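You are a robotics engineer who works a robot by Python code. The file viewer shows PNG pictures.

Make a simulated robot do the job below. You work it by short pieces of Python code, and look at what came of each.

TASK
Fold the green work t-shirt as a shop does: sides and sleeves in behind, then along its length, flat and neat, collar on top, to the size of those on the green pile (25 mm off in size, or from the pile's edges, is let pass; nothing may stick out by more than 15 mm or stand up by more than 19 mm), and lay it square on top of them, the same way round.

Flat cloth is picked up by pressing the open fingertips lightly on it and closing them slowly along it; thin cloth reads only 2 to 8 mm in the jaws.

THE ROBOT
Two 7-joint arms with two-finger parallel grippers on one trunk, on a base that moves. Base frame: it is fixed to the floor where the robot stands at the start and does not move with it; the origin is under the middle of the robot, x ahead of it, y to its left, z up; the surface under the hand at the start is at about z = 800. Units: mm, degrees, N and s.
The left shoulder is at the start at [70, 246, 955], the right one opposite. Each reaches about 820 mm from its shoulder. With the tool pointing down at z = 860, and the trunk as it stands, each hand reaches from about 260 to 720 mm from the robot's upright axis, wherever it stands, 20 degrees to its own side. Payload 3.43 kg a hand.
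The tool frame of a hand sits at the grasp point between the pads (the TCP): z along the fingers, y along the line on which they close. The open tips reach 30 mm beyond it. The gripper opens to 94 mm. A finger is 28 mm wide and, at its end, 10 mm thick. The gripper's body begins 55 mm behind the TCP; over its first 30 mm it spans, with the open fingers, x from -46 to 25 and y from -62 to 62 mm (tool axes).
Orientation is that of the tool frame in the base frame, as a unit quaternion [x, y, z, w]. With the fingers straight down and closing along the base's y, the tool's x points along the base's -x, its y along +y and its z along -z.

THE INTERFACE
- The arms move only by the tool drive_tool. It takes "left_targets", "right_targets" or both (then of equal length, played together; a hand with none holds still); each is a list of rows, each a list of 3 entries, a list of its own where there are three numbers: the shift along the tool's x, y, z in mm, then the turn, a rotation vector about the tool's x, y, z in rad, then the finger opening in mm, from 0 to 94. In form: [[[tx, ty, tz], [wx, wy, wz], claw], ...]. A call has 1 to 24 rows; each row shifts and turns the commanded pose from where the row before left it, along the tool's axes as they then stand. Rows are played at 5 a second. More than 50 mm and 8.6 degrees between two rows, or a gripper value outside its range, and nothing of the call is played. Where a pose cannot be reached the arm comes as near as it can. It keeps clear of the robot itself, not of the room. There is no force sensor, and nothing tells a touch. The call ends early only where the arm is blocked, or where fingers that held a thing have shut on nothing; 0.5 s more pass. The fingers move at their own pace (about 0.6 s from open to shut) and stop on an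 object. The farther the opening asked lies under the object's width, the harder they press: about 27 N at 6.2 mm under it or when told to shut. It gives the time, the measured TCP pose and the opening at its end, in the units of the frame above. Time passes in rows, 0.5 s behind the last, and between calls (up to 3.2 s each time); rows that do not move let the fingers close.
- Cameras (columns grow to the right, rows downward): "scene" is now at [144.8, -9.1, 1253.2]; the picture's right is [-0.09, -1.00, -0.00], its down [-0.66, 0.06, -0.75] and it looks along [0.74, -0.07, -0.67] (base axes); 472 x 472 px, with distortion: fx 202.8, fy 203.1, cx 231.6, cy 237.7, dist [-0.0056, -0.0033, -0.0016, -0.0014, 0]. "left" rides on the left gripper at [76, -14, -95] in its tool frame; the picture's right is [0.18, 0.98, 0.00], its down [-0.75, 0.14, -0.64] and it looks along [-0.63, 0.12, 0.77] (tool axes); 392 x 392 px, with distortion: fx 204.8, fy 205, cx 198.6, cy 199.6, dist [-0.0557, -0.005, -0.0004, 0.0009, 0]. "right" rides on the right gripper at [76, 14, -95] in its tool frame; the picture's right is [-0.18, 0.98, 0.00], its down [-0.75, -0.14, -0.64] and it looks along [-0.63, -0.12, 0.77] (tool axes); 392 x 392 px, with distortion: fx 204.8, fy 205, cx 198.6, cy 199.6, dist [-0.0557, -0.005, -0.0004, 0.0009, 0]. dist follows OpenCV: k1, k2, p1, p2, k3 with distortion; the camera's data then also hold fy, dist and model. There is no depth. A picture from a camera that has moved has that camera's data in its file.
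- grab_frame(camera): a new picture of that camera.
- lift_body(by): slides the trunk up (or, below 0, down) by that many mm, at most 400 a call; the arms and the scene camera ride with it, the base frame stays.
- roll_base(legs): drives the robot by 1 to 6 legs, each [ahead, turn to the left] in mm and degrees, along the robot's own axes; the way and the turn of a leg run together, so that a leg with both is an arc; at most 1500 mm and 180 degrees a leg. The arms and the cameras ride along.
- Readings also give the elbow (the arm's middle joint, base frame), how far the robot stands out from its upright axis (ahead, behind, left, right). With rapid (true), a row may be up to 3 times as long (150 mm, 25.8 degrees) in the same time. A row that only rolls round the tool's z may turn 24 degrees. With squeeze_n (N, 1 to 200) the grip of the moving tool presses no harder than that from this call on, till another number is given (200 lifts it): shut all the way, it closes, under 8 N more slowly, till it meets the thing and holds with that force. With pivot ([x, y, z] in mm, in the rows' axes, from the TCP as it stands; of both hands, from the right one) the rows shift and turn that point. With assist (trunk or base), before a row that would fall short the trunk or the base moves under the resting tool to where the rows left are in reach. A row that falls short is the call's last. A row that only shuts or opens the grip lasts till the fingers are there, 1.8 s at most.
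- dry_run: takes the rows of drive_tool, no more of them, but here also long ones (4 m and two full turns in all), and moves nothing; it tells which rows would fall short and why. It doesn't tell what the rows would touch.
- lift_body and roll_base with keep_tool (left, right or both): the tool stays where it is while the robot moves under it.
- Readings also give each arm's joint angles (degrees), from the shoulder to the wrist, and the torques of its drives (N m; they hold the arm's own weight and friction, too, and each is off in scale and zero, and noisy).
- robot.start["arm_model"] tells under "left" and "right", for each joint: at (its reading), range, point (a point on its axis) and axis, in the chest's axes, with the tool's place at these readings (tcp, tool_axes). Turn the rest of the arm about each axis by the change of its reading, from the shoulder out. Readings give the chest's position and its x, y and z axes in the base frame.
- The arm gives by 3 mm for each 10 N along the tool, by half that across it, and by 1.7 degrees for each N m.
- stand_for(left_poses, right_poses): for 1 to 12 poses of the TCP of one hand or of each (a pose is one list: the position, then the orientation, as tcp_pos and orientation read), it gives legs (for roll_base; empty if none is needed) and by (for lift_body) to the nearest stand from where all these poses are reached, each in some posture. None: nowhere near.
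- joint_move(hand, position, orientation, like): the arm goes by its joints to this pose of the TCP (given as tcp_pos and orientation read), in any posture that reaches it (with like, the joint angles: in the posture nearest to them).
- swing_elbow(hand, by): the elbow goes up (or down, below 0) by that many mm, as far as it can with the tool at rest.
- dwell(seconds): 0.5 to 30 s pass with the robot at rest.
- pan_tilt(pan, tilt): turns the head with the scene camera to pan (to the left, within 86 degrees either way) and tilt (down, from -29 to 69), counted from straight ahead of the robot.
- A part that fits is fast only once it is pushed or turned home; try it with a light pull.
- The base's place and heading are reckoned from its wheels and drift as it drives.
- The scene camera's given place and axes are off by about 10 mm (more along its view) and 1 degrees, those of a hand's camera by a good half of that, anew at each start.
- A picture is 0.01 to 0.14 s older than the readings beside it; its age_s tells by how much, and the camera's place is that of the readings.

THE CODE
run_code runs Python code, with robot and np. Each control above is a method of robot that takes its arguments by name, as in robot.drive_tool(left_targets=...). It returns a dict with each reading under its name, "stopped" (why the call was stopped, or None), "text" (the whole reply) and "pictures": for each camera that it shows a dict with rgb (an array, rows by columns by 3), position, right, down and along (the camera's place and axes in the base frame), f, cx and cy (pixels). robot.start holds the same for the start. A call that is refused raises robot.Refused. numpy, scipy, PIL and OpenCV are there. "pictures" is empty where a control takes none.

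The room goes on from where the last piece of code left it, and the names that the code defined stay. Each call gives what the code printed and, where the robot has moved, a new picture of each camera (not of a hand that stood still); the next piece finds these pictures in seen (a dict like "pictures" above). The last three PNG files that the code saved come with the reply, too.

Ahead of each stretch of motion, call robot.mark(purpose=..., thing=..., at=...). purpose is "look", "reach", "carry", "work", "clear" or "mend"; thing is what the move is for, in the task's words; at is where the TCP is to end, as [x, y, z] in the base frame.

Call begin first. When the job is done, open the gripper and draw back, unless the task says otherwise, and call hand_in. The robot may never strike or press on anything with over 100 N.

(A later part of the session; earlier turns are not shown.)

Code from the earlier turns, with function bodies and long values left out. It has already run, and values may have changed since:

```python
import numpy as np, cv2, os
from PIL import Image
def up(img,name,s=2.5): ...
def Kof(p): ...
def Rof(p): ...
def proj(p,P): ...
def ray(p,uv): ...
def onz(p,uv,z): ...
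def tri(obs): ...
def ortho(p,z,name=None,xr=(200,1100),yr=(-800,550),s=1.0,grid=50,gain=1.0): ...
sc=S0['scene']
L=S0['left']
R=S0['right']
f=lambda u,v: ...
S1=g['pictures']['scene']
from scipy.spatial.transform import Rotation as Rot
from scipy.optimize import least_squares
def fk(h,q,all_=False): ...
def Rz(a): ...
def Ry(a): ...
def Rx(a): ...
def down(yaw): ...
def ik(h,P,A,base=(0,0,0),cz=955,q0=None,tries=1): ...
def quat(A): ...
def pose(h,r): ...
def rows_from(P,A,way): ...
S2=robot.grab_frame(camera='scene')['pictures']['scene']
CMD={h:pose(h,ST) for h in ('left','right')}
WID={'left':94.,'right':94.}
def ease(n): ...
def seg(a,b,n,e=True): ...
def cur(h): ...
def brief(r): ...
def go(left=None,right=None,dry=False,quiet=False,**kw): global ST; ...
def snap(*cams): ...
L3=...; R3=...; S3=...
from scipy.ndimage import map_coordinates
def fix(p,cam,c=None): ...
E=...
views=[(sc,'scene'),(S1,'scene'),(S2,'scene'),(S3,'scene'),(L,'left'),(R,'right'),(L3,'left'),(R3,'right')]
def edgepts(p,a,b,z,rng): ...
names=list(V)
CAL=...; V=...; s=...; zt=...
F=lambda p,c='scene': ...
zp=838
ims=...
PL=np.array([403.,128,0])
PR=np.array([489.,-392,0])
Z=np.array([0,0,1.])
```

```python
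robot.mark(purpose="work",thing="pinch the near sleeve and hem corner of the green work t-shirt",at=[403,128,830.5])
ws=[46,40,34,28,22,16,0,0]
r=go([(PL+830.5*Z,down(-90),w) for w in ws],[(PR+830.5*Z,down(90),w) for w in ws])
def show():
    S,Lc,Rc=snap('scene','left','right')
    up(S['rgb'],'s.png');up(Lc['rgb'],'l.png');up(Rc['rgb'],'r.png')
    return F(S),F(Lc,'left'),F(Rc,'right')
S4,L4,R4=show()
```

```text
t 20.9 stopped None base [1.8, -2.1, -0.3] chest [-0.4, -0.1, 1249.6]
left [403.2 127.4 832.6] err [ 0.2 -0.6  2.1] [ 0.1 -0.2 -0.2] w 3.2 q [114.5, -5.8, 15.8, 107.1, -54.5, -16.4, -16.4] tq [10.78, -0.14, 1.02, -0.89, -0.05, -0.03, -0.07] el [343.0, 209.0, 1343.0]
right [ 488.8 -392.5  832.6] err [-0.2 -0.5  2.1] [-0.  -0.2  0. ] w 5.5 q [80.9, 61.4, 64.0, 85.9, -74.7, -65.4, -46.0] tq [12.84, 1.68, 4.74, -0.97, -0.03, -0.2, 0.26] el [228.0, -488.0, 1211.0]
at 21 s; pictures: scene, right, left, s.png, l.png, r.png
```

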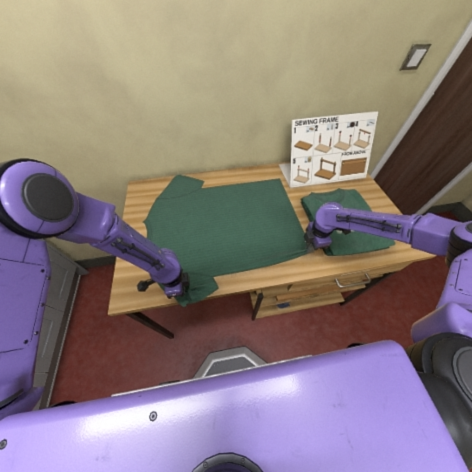

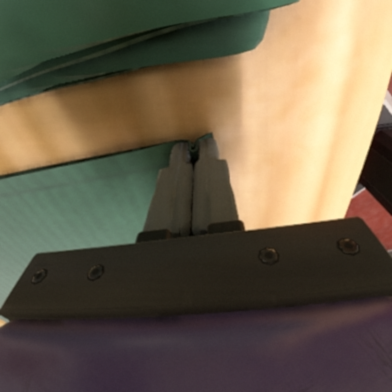

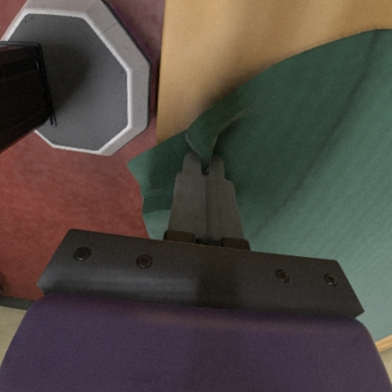

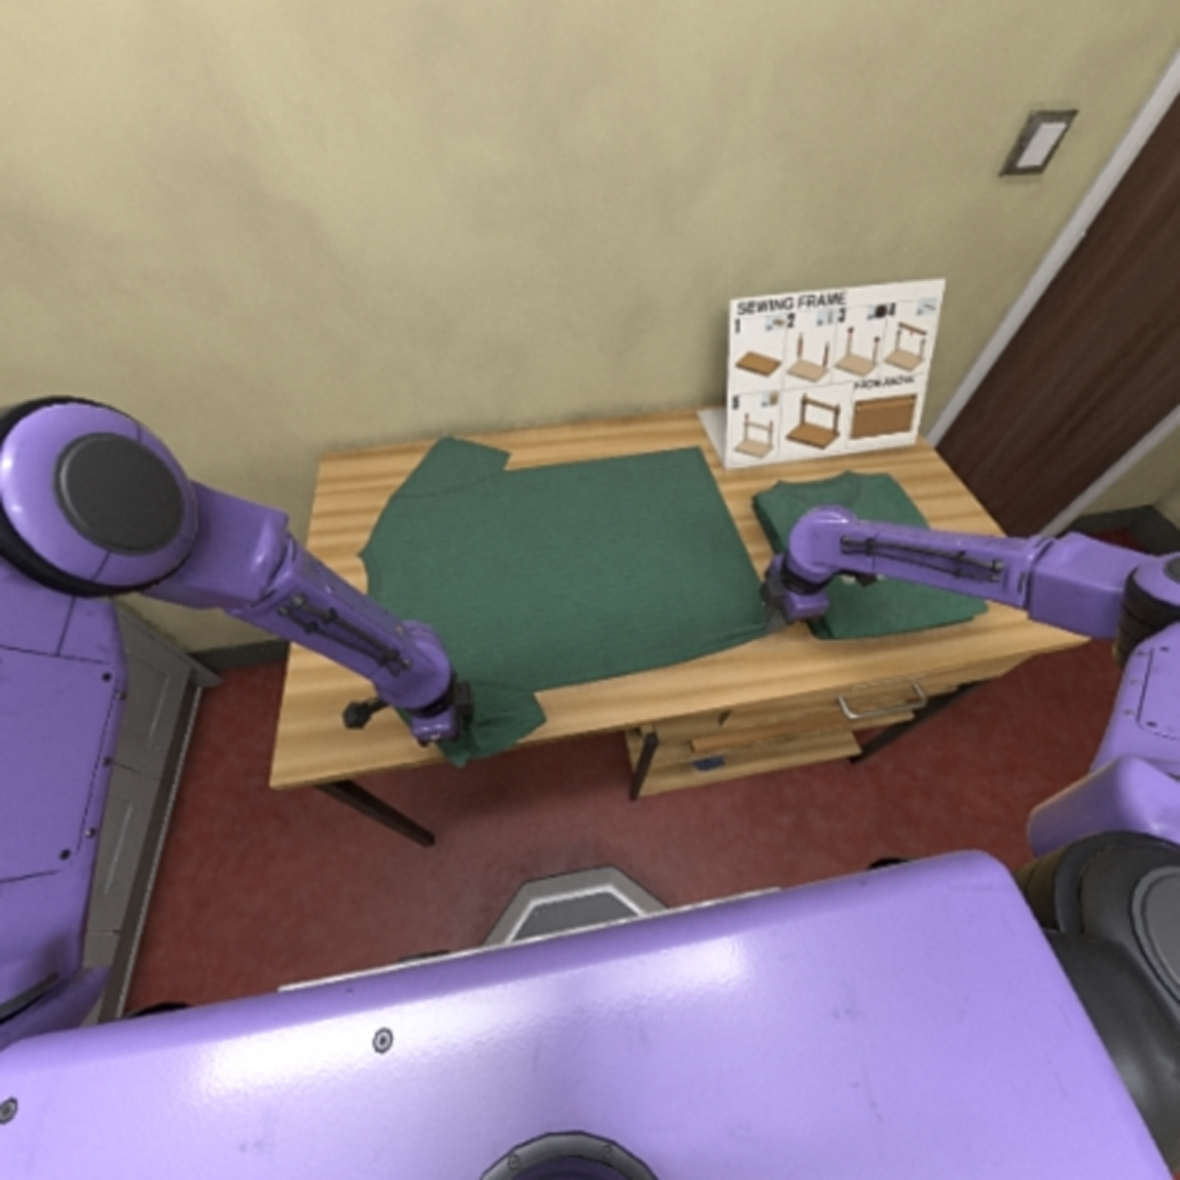

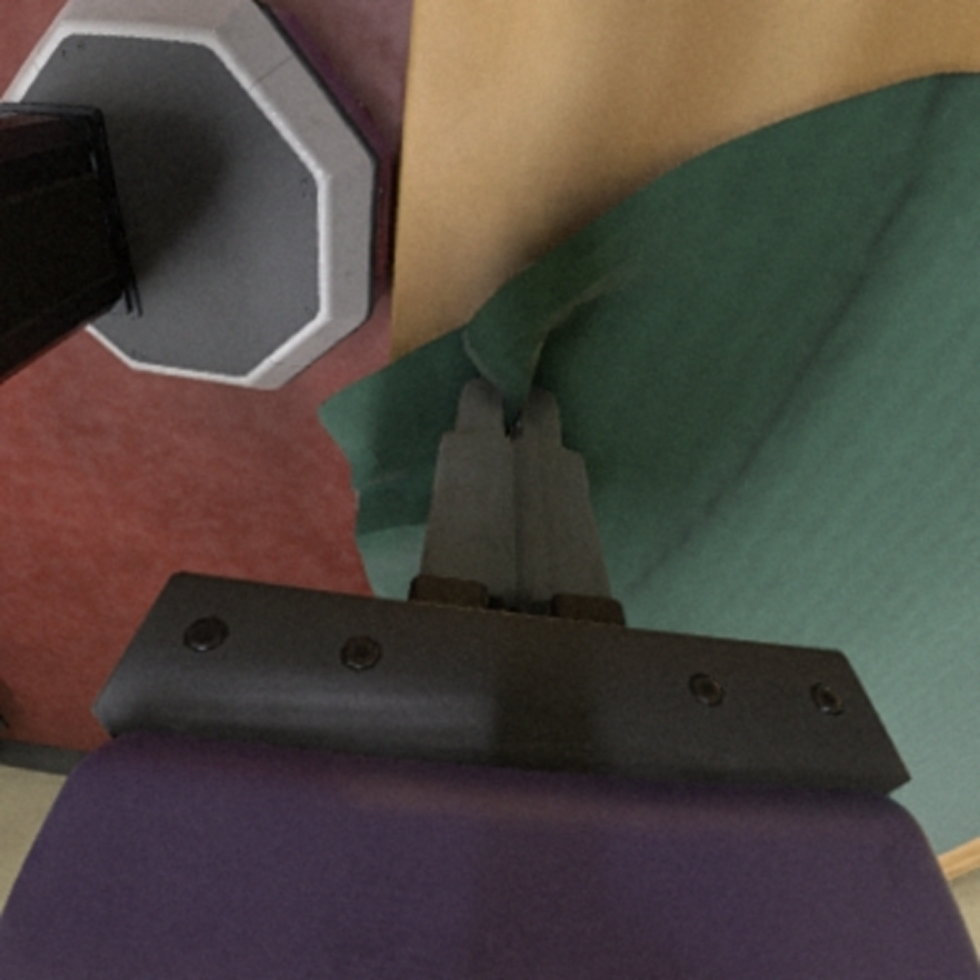

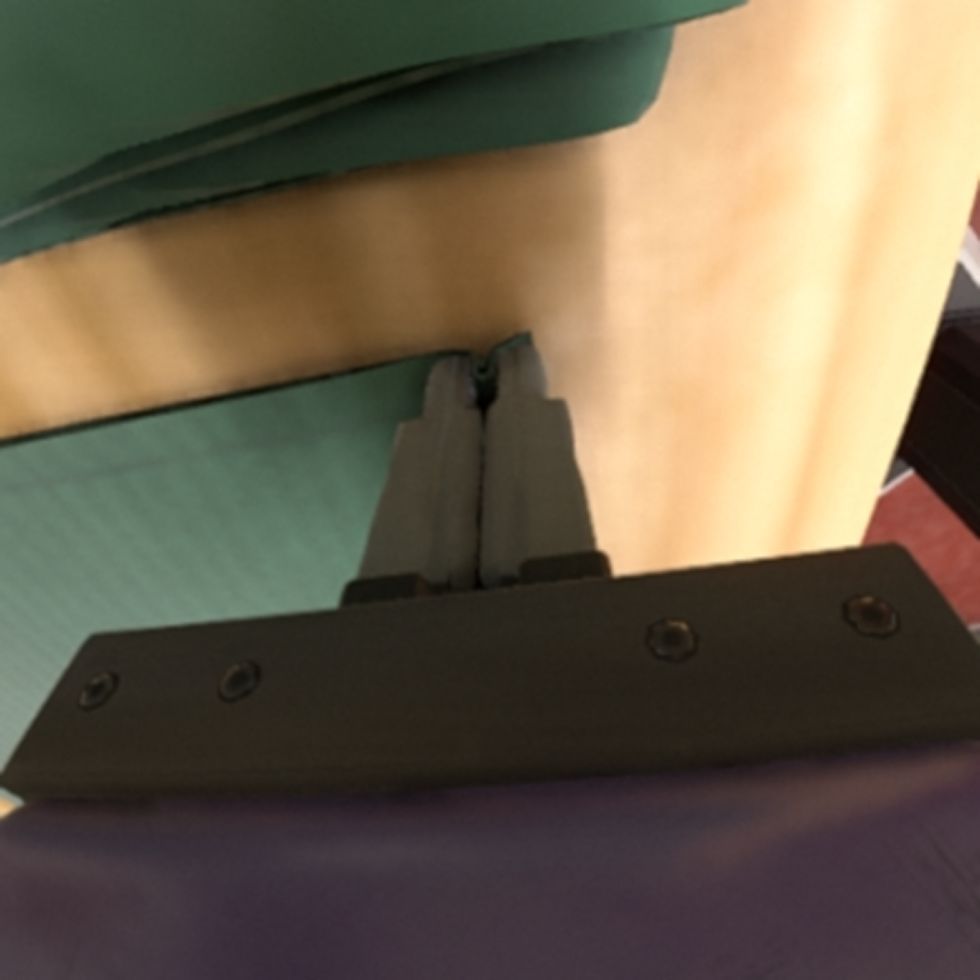

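```python
def lin(h,pts,A=None,w=None):
    return [(np.array(p,float),CMD[h][1] if A is None else A,WID[h] if w is None else w) for p in pts]
t=ease(10)
wl=lin('left',[(403-140*s,128,830.5+14*min(1,s*5+.3)) for s in t]); wr=lin('right',[(489-140*s,-392,830.5+14*min(1,s*5+.3)) for s in t])
d=go(wl,wr,dry=True)
if 'short' not in d['text']:
    robot.mark(purpose="work",thing="draw the green work t-shirt within reach",at=[263,128,844.5])
    r=go(wl,wr)
    S5,L5,R5=show()
    ortho(S5,802,'o.png',xr=(200,1100),yr=(-900,450));
```

```text
DRY: every row is in reach
t 23.8 stopped None base [1.8, -2.1, -0.3] chest [0.0, -0.3, 1249.8]
left [262.7 127.4 844.8] err [-0.3 -0.6  0.3] [ 0.1 -0.2 -0.2] w 3.2 q [113.0, 1.9, 24.0, 131.8, -116.3, -32.6, 54.5] tq [9.32, -0.06, 2.57, 1.73, -0.07, 0.04, -0.1] el [347.0, 244.0, 1338.0]
right [ 348.5 -392.1  845. ] err [-0.5 -0.1  0.5] [ 0.1 -0.1  0. ] w 5.2 q [82.3, 86.1, 59.1, 116.6, -92.2, -66.0, -35.2] tq [7.87, 1.78, 4.93, 1.2, -0.08, -0.3, 0.29] el [113.0, -533.0, 1229.0]
at 25 s; pictures: scene, right, left, l.png, r.png, o.png
```

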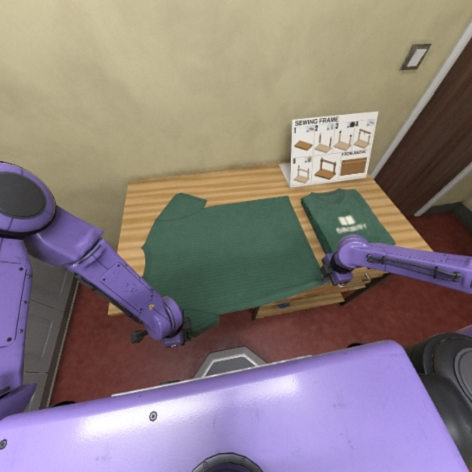

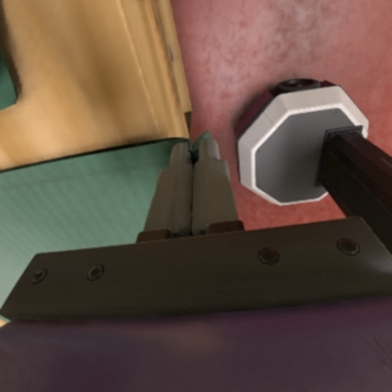

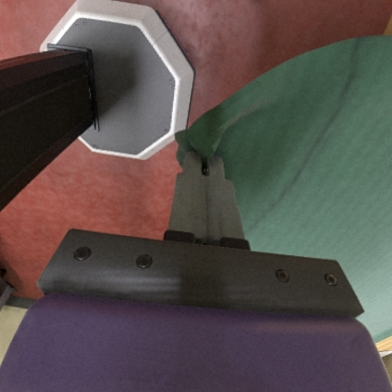

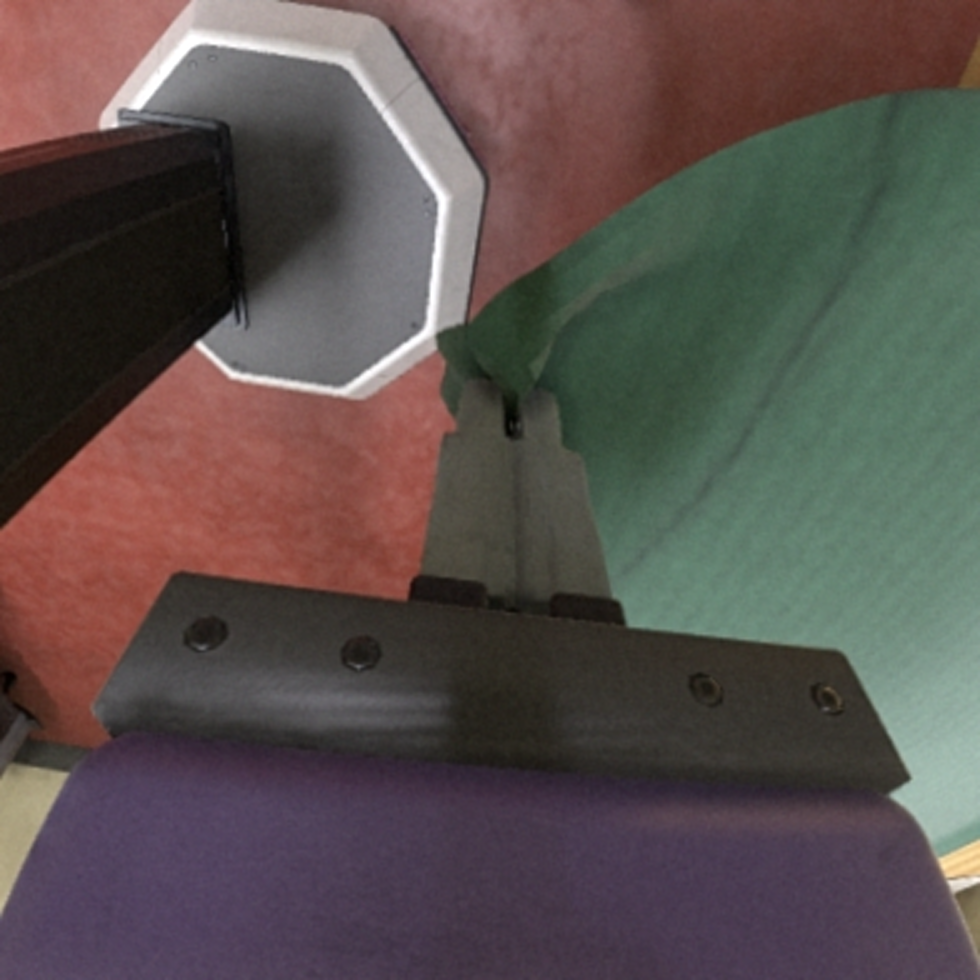

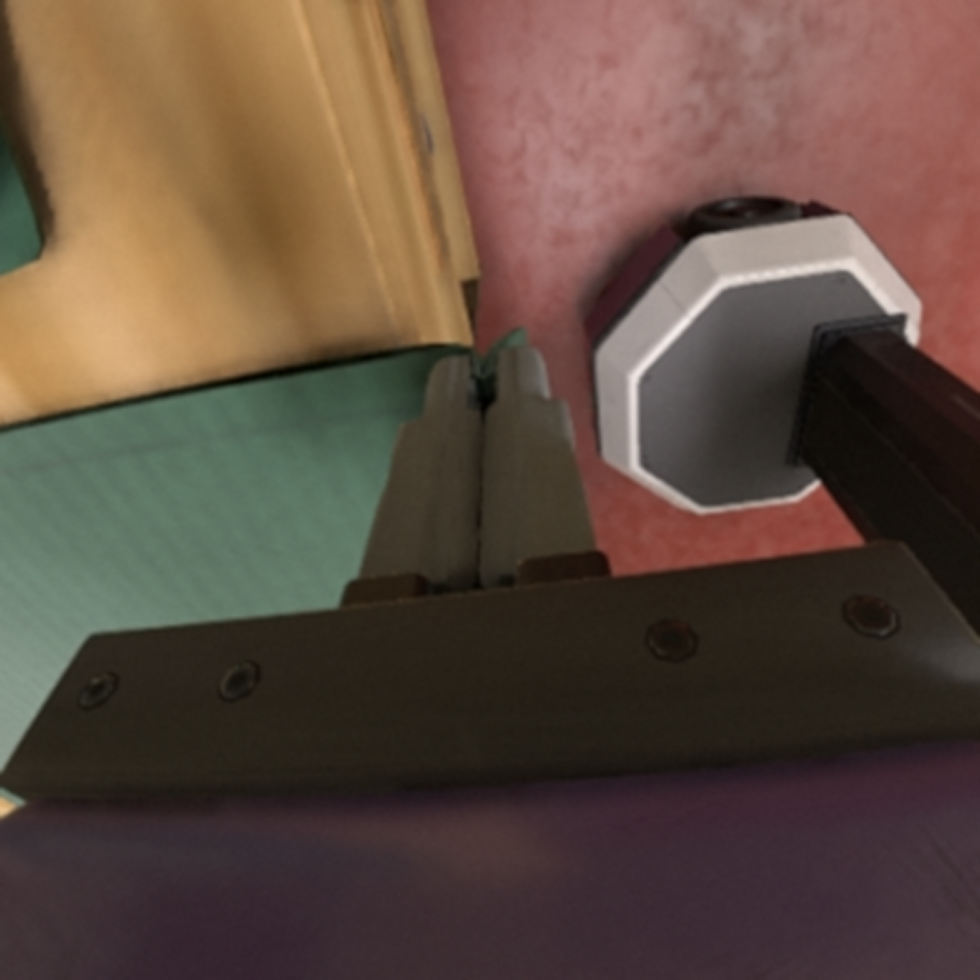

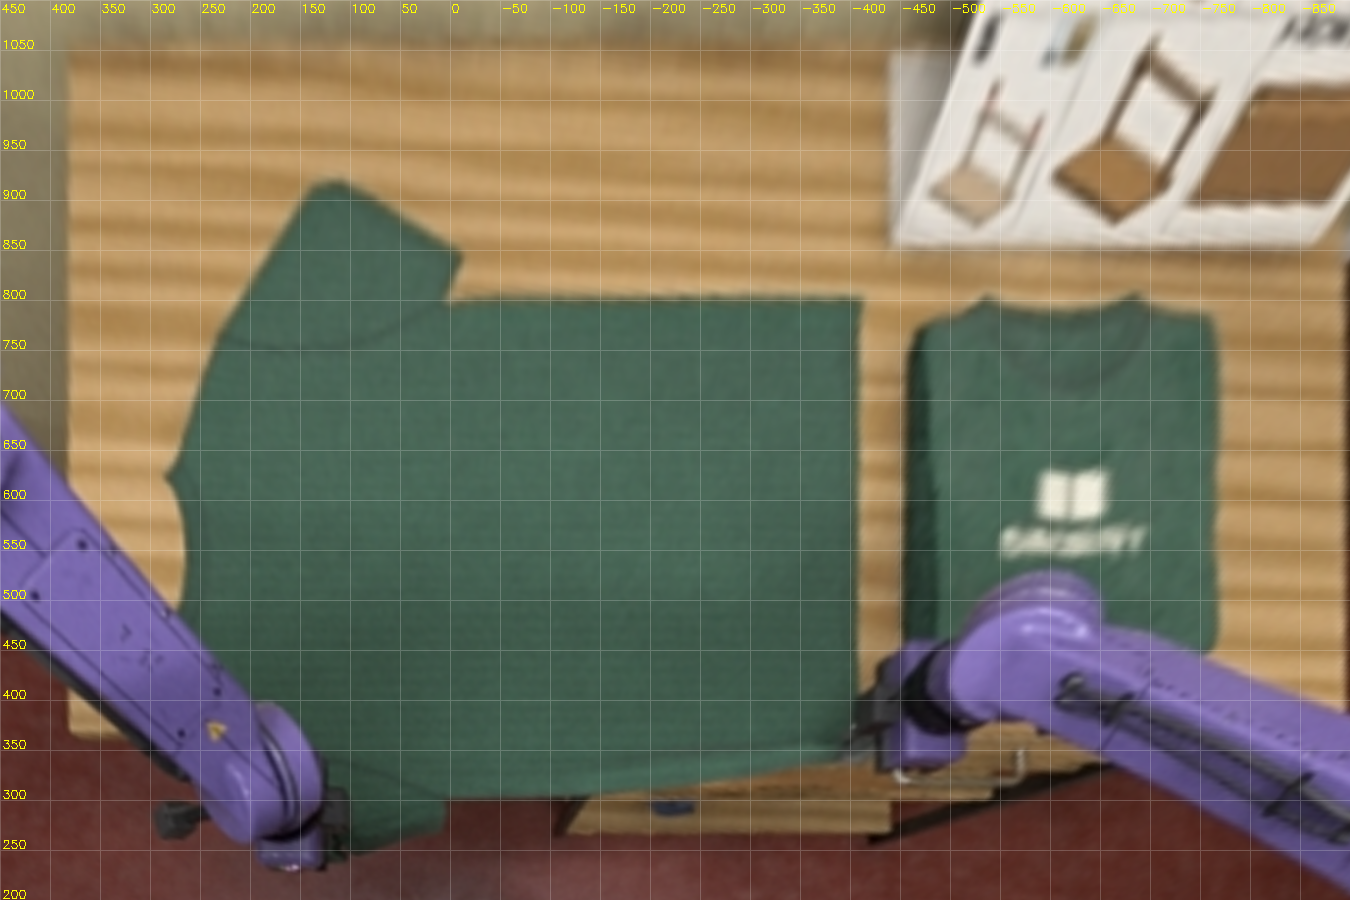

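```python
def tip2tcp(T,A): return np.array(T,float)-30*A[:,2]
def arc(x0,x1,xf,hh,z0,z1,y0,y1,A0,tilt,n,w=0,p=1.45):
    out=[]
    for s in ease(n):
        ph=np.pi*s; c,sn=np.cos(ph),np.sin(ph); k=(abs(c)**p+abs(sn)**p)**(-1/p)
        x=xf+(x0-xf)*c*k if c>0 else xf+(x1-xf)*(-c)*k
        zb=z0 if c>0 else z1
        z=zb+(hh-zb)*sn*k
        A=Ry(tilt*s)@A0
        out.append((tip2tcp((x,y0+(y1-y0)*s,z),A),A,w))
    return out
n=18
wl=arc(263,532,408,802+135,814.5,820,128,128,down(-90),18,n)
wr=arc(349,458,413,802+60,814.5,820,-392,-392,down(90),33,n)
print(np.round([np.r_[a[0],b[0]] for a,b in zip(wl,wr)]))
d=go(wl,wr,dry=True)
if 'short' not in d['text']:
    robot.mark(purpose="work",thing="fold the near side and sleeve of the green work t-shirt in",at=wl[-1][0].round().tolist())
    r=go(wl,wr)
    S6,L6,R6=show()
    ortho(S6,805,'o.png',xr=(300,1000),yr=(-550,400),s=1.4,gain=1.3);
```

```text
[[ 266.  128.  856.  351. -392.  849.]
 [ 274.  128.  870.  355. -392.  854.]
 [ 285.  128.  885.  360. -392.  860.]
 [ 298.  128.  900.  367. -392.  866.]
 [ 314.  128.  915.  375. -392.  872.]
 [ 333.  128.  930.  384. -392.  877.]
 [ 355.  128.  945.  394. -392.  883.]
 [ 382.  128.  958.  407. -392.  888.]
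 [ 413.  128.  967.  422. -392.  891.]
 [ 439.  128.  958.  432. -392.  887.]
 [ 462.  128.  945.  441. -392.  882.]
 [ 481.  128.  931.  449. -392.  877.]
 [ 497.  128.  917.  456. -392.  871.]
 [ 511.  128.  902.  461. -392.  866.]
 [ 523.  128.  887.  466. -392.  860.]
 [ 532.  128.  873.  470. -392.  854.]
 [ 538.  128.  859.  473. -392.  849.]
 [ 541.  128.  849.  474. -392.  845.]]
DRY: every row is in reach
t 29.0 stopped None base [1.8, -2.1, -0.3] chest [0.2, -0.3, 1250.0]
left [540.6 127.8 848.9] err [-0.7 -0.2  0.4] [-0.2 -0.1 -0.2] w 3.2 q [89.6, 6.5, 39.2, 53.2, -20.8, -78.7, -39.6] tq [17.54, -1.71, 3.7, -4.11, -0.06, -0.14, 0.05] el [360.0, 260.0, 1225.0]
right [ 473.7 -391.8  845.5] err [-0.6  0.2  0.3] [-0.1 -0.2 -0.2] w 5.2 q [77.3, 41.9, 63.8, 55.2, -36.6, -107.4, -45.8] tq [17.41, 1.16, 4.35, -2.58, -0.05, -0.39, 0.25] el [295.0, -420.0, 1186.0]
at 31 s; pictures: scene, right, left, l.png, r.png, o.png
```

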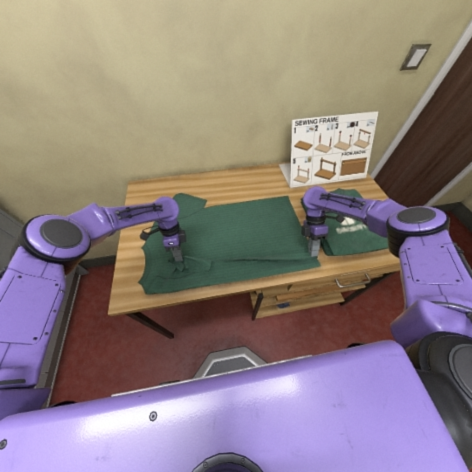

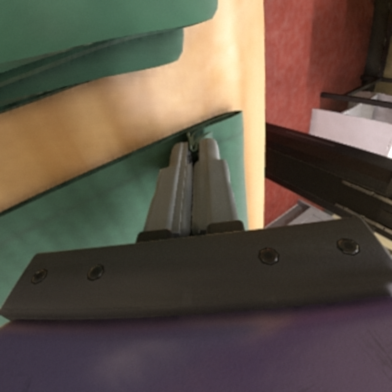

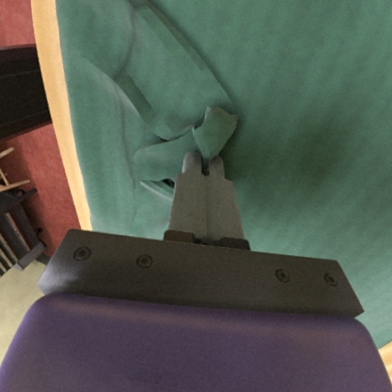

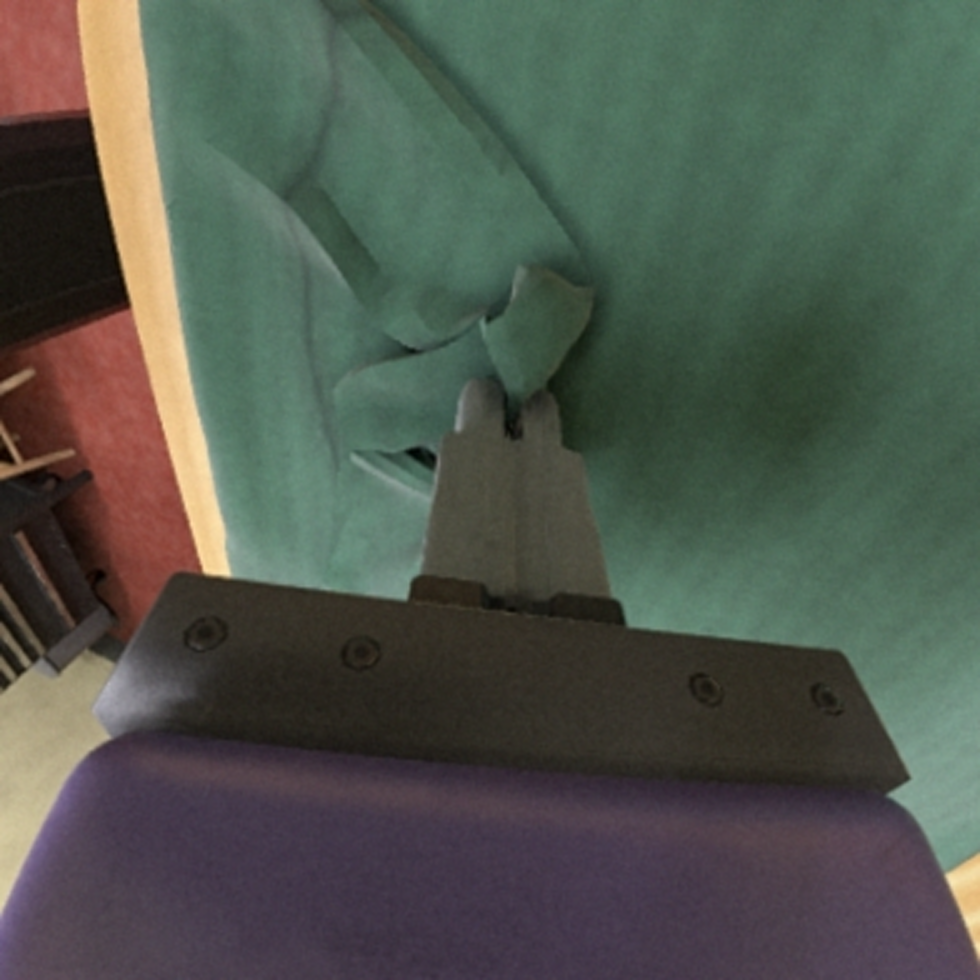

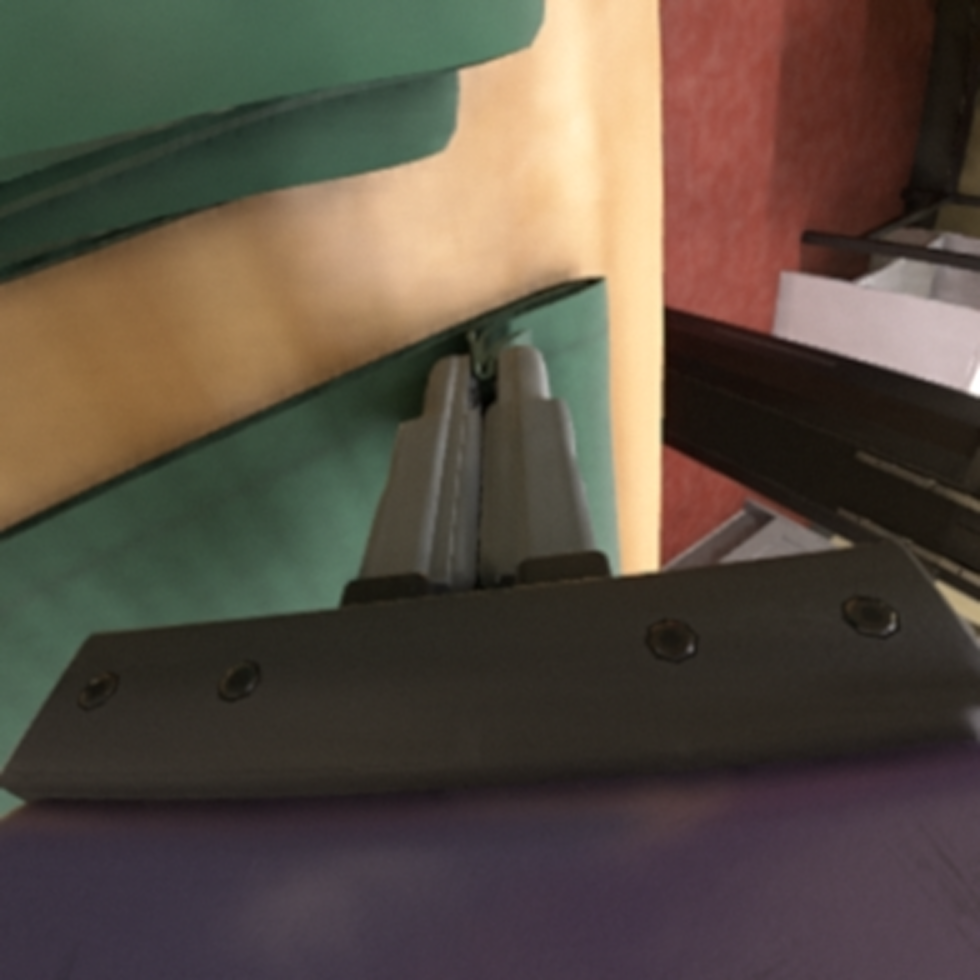

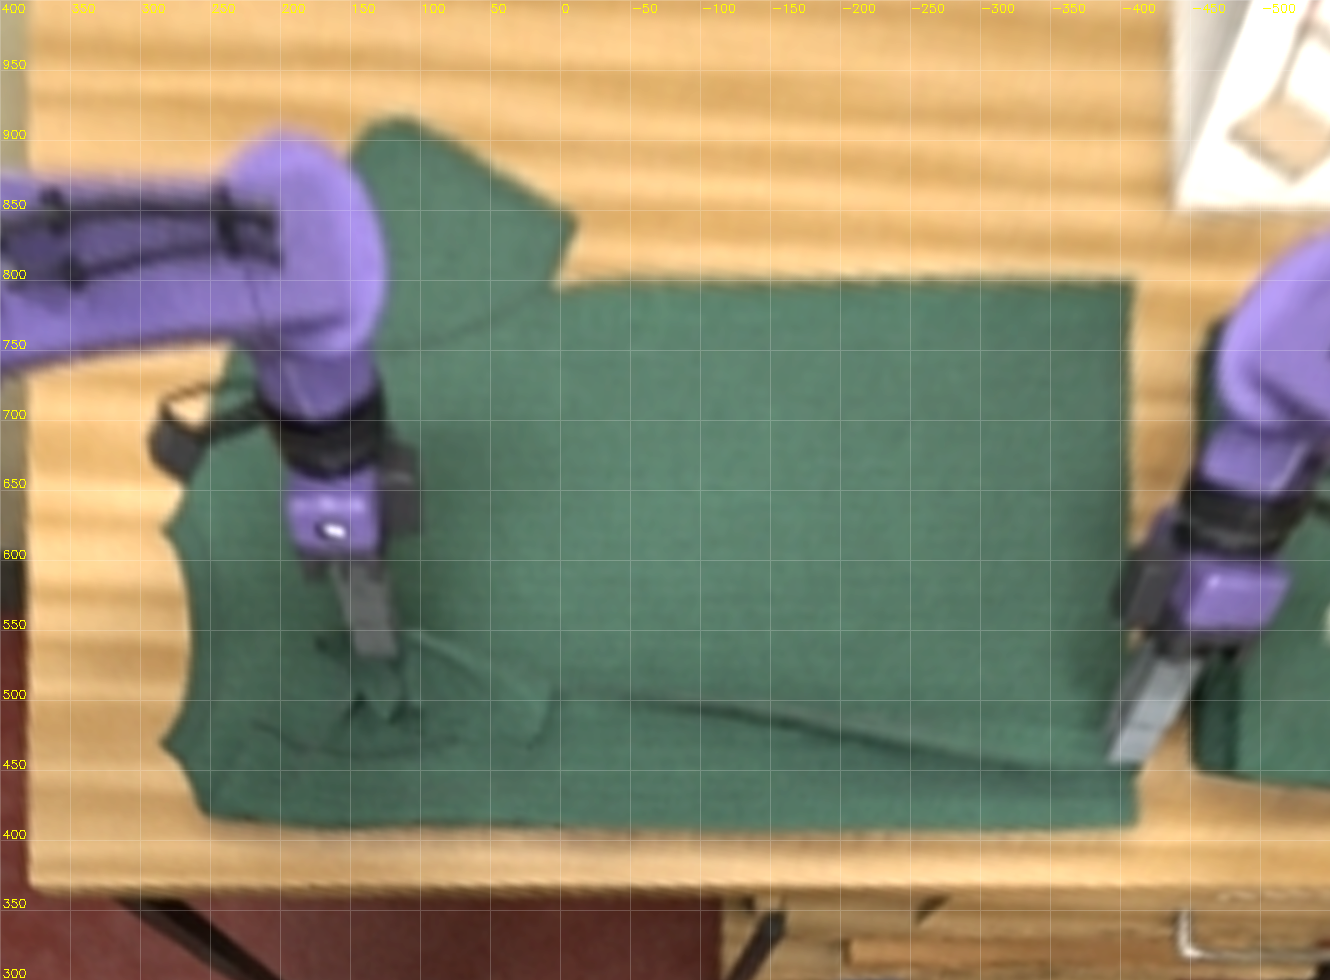

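```python
robot.mark(purpose="clear",thing="near side of the green work t-shirt",at=[590,128,930])
def tp(T,A,w): return (tip2tcp(T,A),A,w)
AL=CMD['left'][1];AR=CMD['right'][1]
wl=[tp((532.5,128,820.5),AL,20),tp((533,128,822),AL,36),tp((535,128,823),AL,40),tp((548,128,826),AL,40),tp((562,128,836),AL,40)]
wr=[tp((458.5,-392,821),AR,16),tp((460,-392,824),AR,28),tp((464,-392,824),AR,30),tp((482,-392,824),AR,30),tp((498,-392,834),AR,30)]
wl+=seg(wl[-1],((590,128,935),down(-90),46),6); wr+=seg(wr[-1],((570,-392,935),down(90),46),6)
d=go(wl,wr,dry=True)
if 'short' not in d['text']:
    r=go(wl,wr)
    S7,L7,R7=show()
    ortho(S7,805,'o.png',xr=(300,1000),yr=(-550,400),s=1.4,gain=1.3);
```

```text
DRY: every row is in reach
t 35.0 stopped None base [1.8, -2.1, -0.3] chest [0.3, -0.3, 1250.7]
left [589.  127.8 934.9] err [-1.  -0.2 -0.1] [-0.1  0.1 -0.1] w 45.8 q [105.9, 11.0, 37.9, 69.7, -34.2, -63.2, -35.0] tq [17.88, -0.3, 4.16, -4.5, -0.12, -0.01, -0.03] el [353.0, 284.0, 1307.0]
right [ 569.8 -392.3  935.2] err [-0.2 -0.3  0.2] [0.1 0.2 0.2] w 44.2 q [89.4, 54.1, 69.5, 73.7, -60.3, -82.8, -47.7] tq [16.95, 0.32, 6.17, -2.13, -0.04, -0.04, 0.22] el [262.0, -465.0, 1238.0]
at 35 s; pictures: scene, right, left, l.png, r.png, o.png
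```

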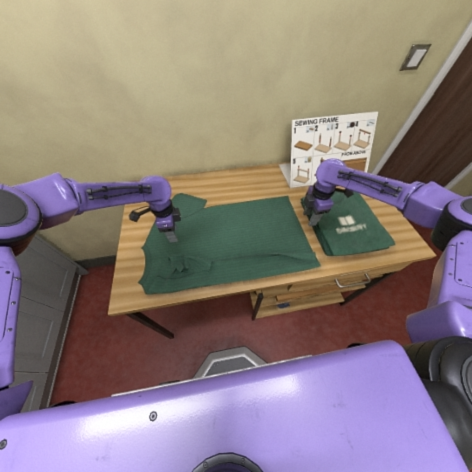

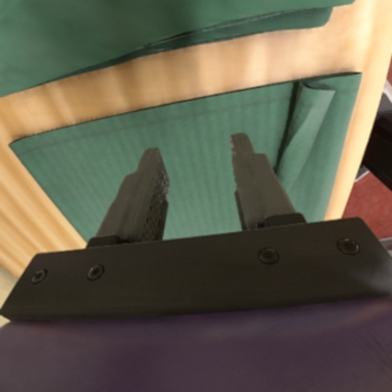

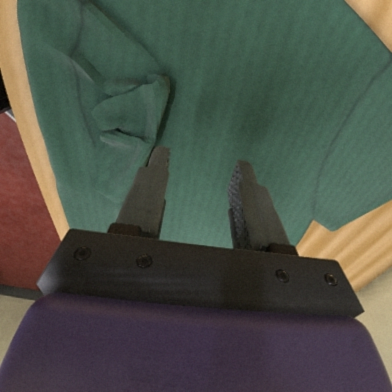

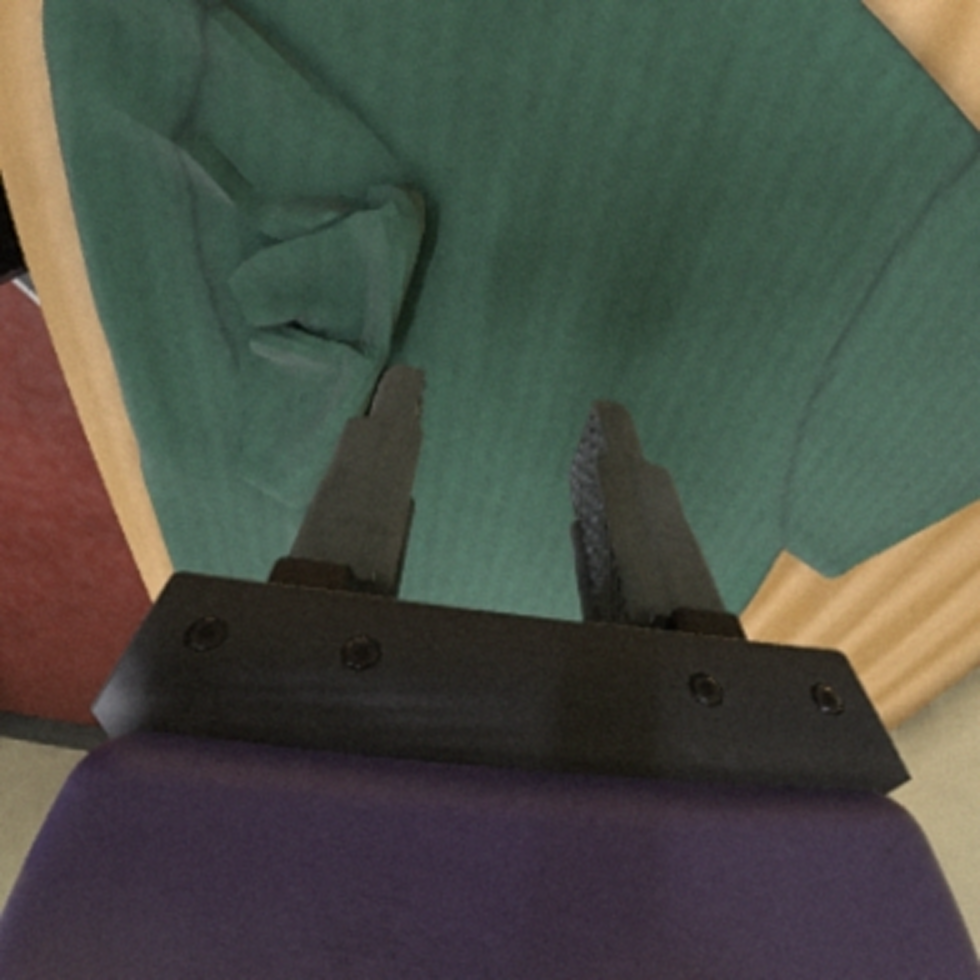

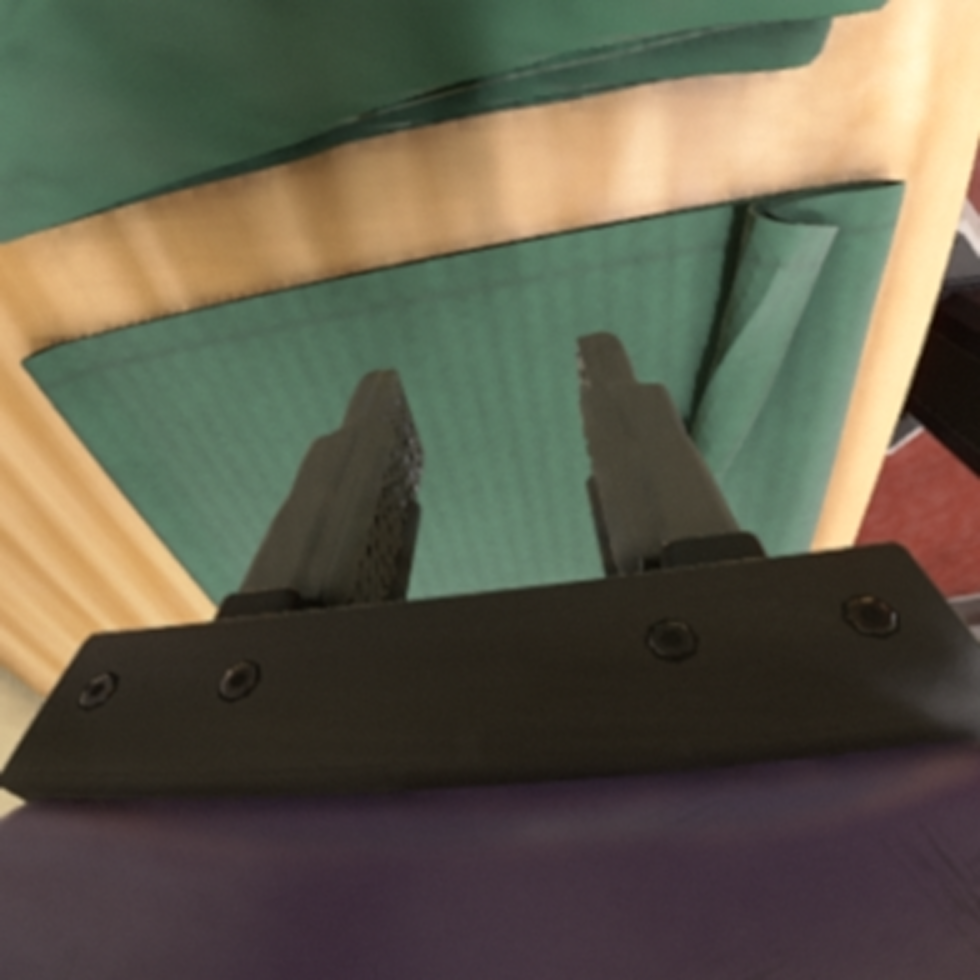

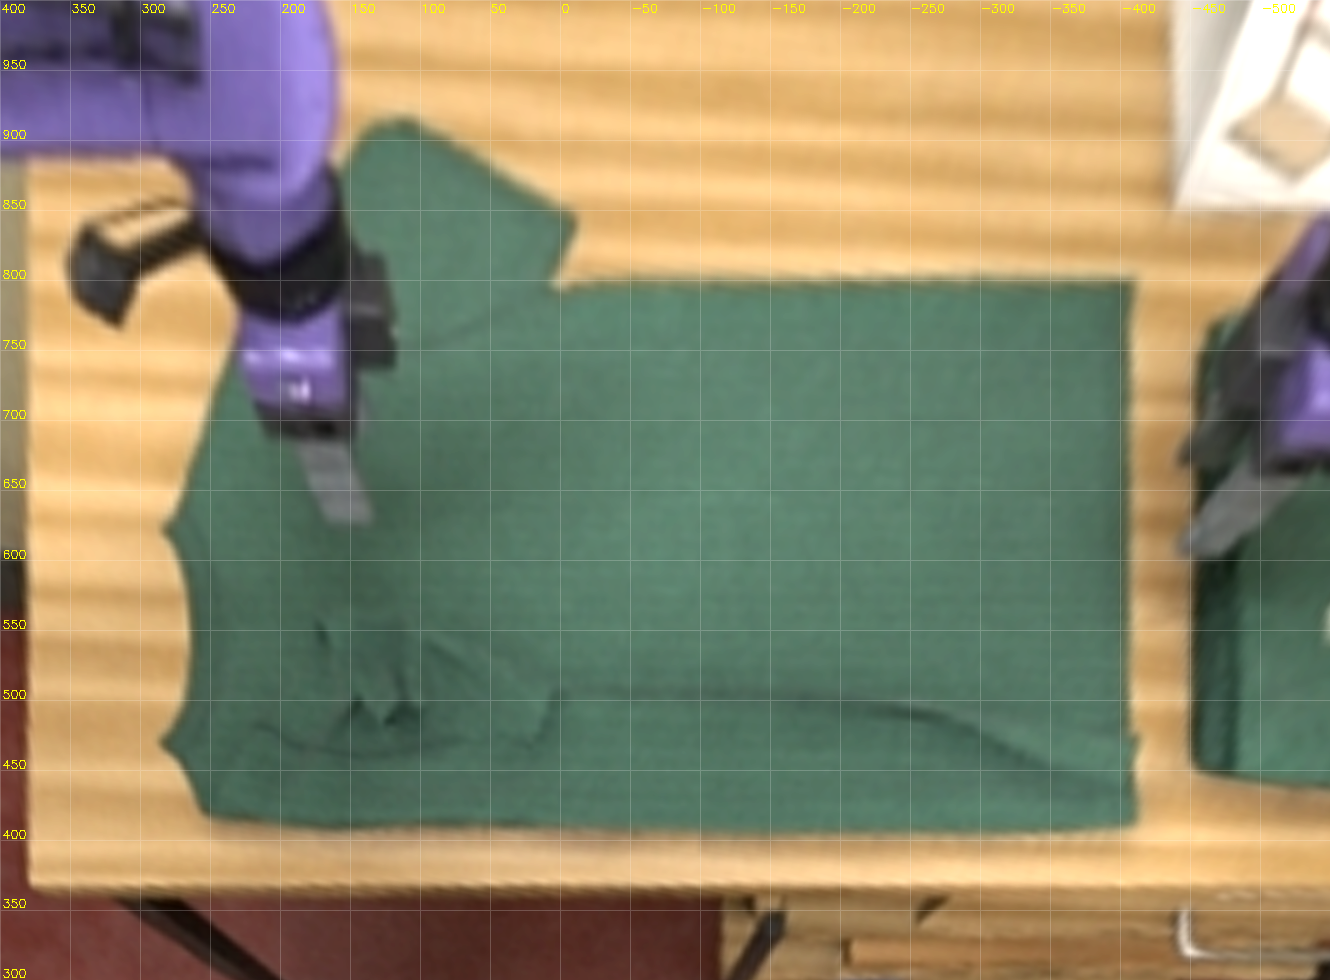

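```python
a=ortho(L7,808,None,xr=(390,650),yr=(-40,280),s=2.6,grid=20,gain=1.6)
b=ortho(L6,808,None,xr=(390,650),yr=(-40,280),s=2.6,grid=20,gain=1.6)
c=ortho(S7,808,None,xr=(390,650),yr=(-40,280),s=2.6,grid=20,gain=1.8)
e=ortho(R7,808,None,xr=(390,650),yr=(-450,-130),s=2.6,grid=20,gain=1.3)
Image.fromarray(np.vstack([np.hstack([a,b]),np.hstack([c,e])])).save('o.png')
def crop(p,u0,v0,u1,v1,s,gain=1.5):
    im=cv2.resize(p['rgb'][v0:v1,u0:u1],None,fx=s,fy=s,interpolation=cv2.INTER_CUBIC); return np.clip(im*gain,0,255).astype(np.uint8)
Image.fromarray(crop(L7,30,0,210,220,5,1.9)).save('l.png')
print(tri([(L7,f(250,345)),(L6,f(350,457))]))
print(tri([(L7,f(232,285)),(L6,f(335,390))]))
print(tri([(L7,f(180,146)),(L6,f(287,198))]))
```

```text
(array([483.82378288,  97.7248569 , 821.53433163]), [array([0.1, 0. ]), array([-0.1, -0. ])])
(array([481.61041386, 125.06271537, 826.46203477]), [array([0.2, 0.1]), array([-0.2, -0.2])])
(array([464.86839638, 172.01130504, 820.4965128 ]), [array([-0.7, -1.3]), array([0.7, 1.8])])
at 35 s; pictures: o.png, l.png
```

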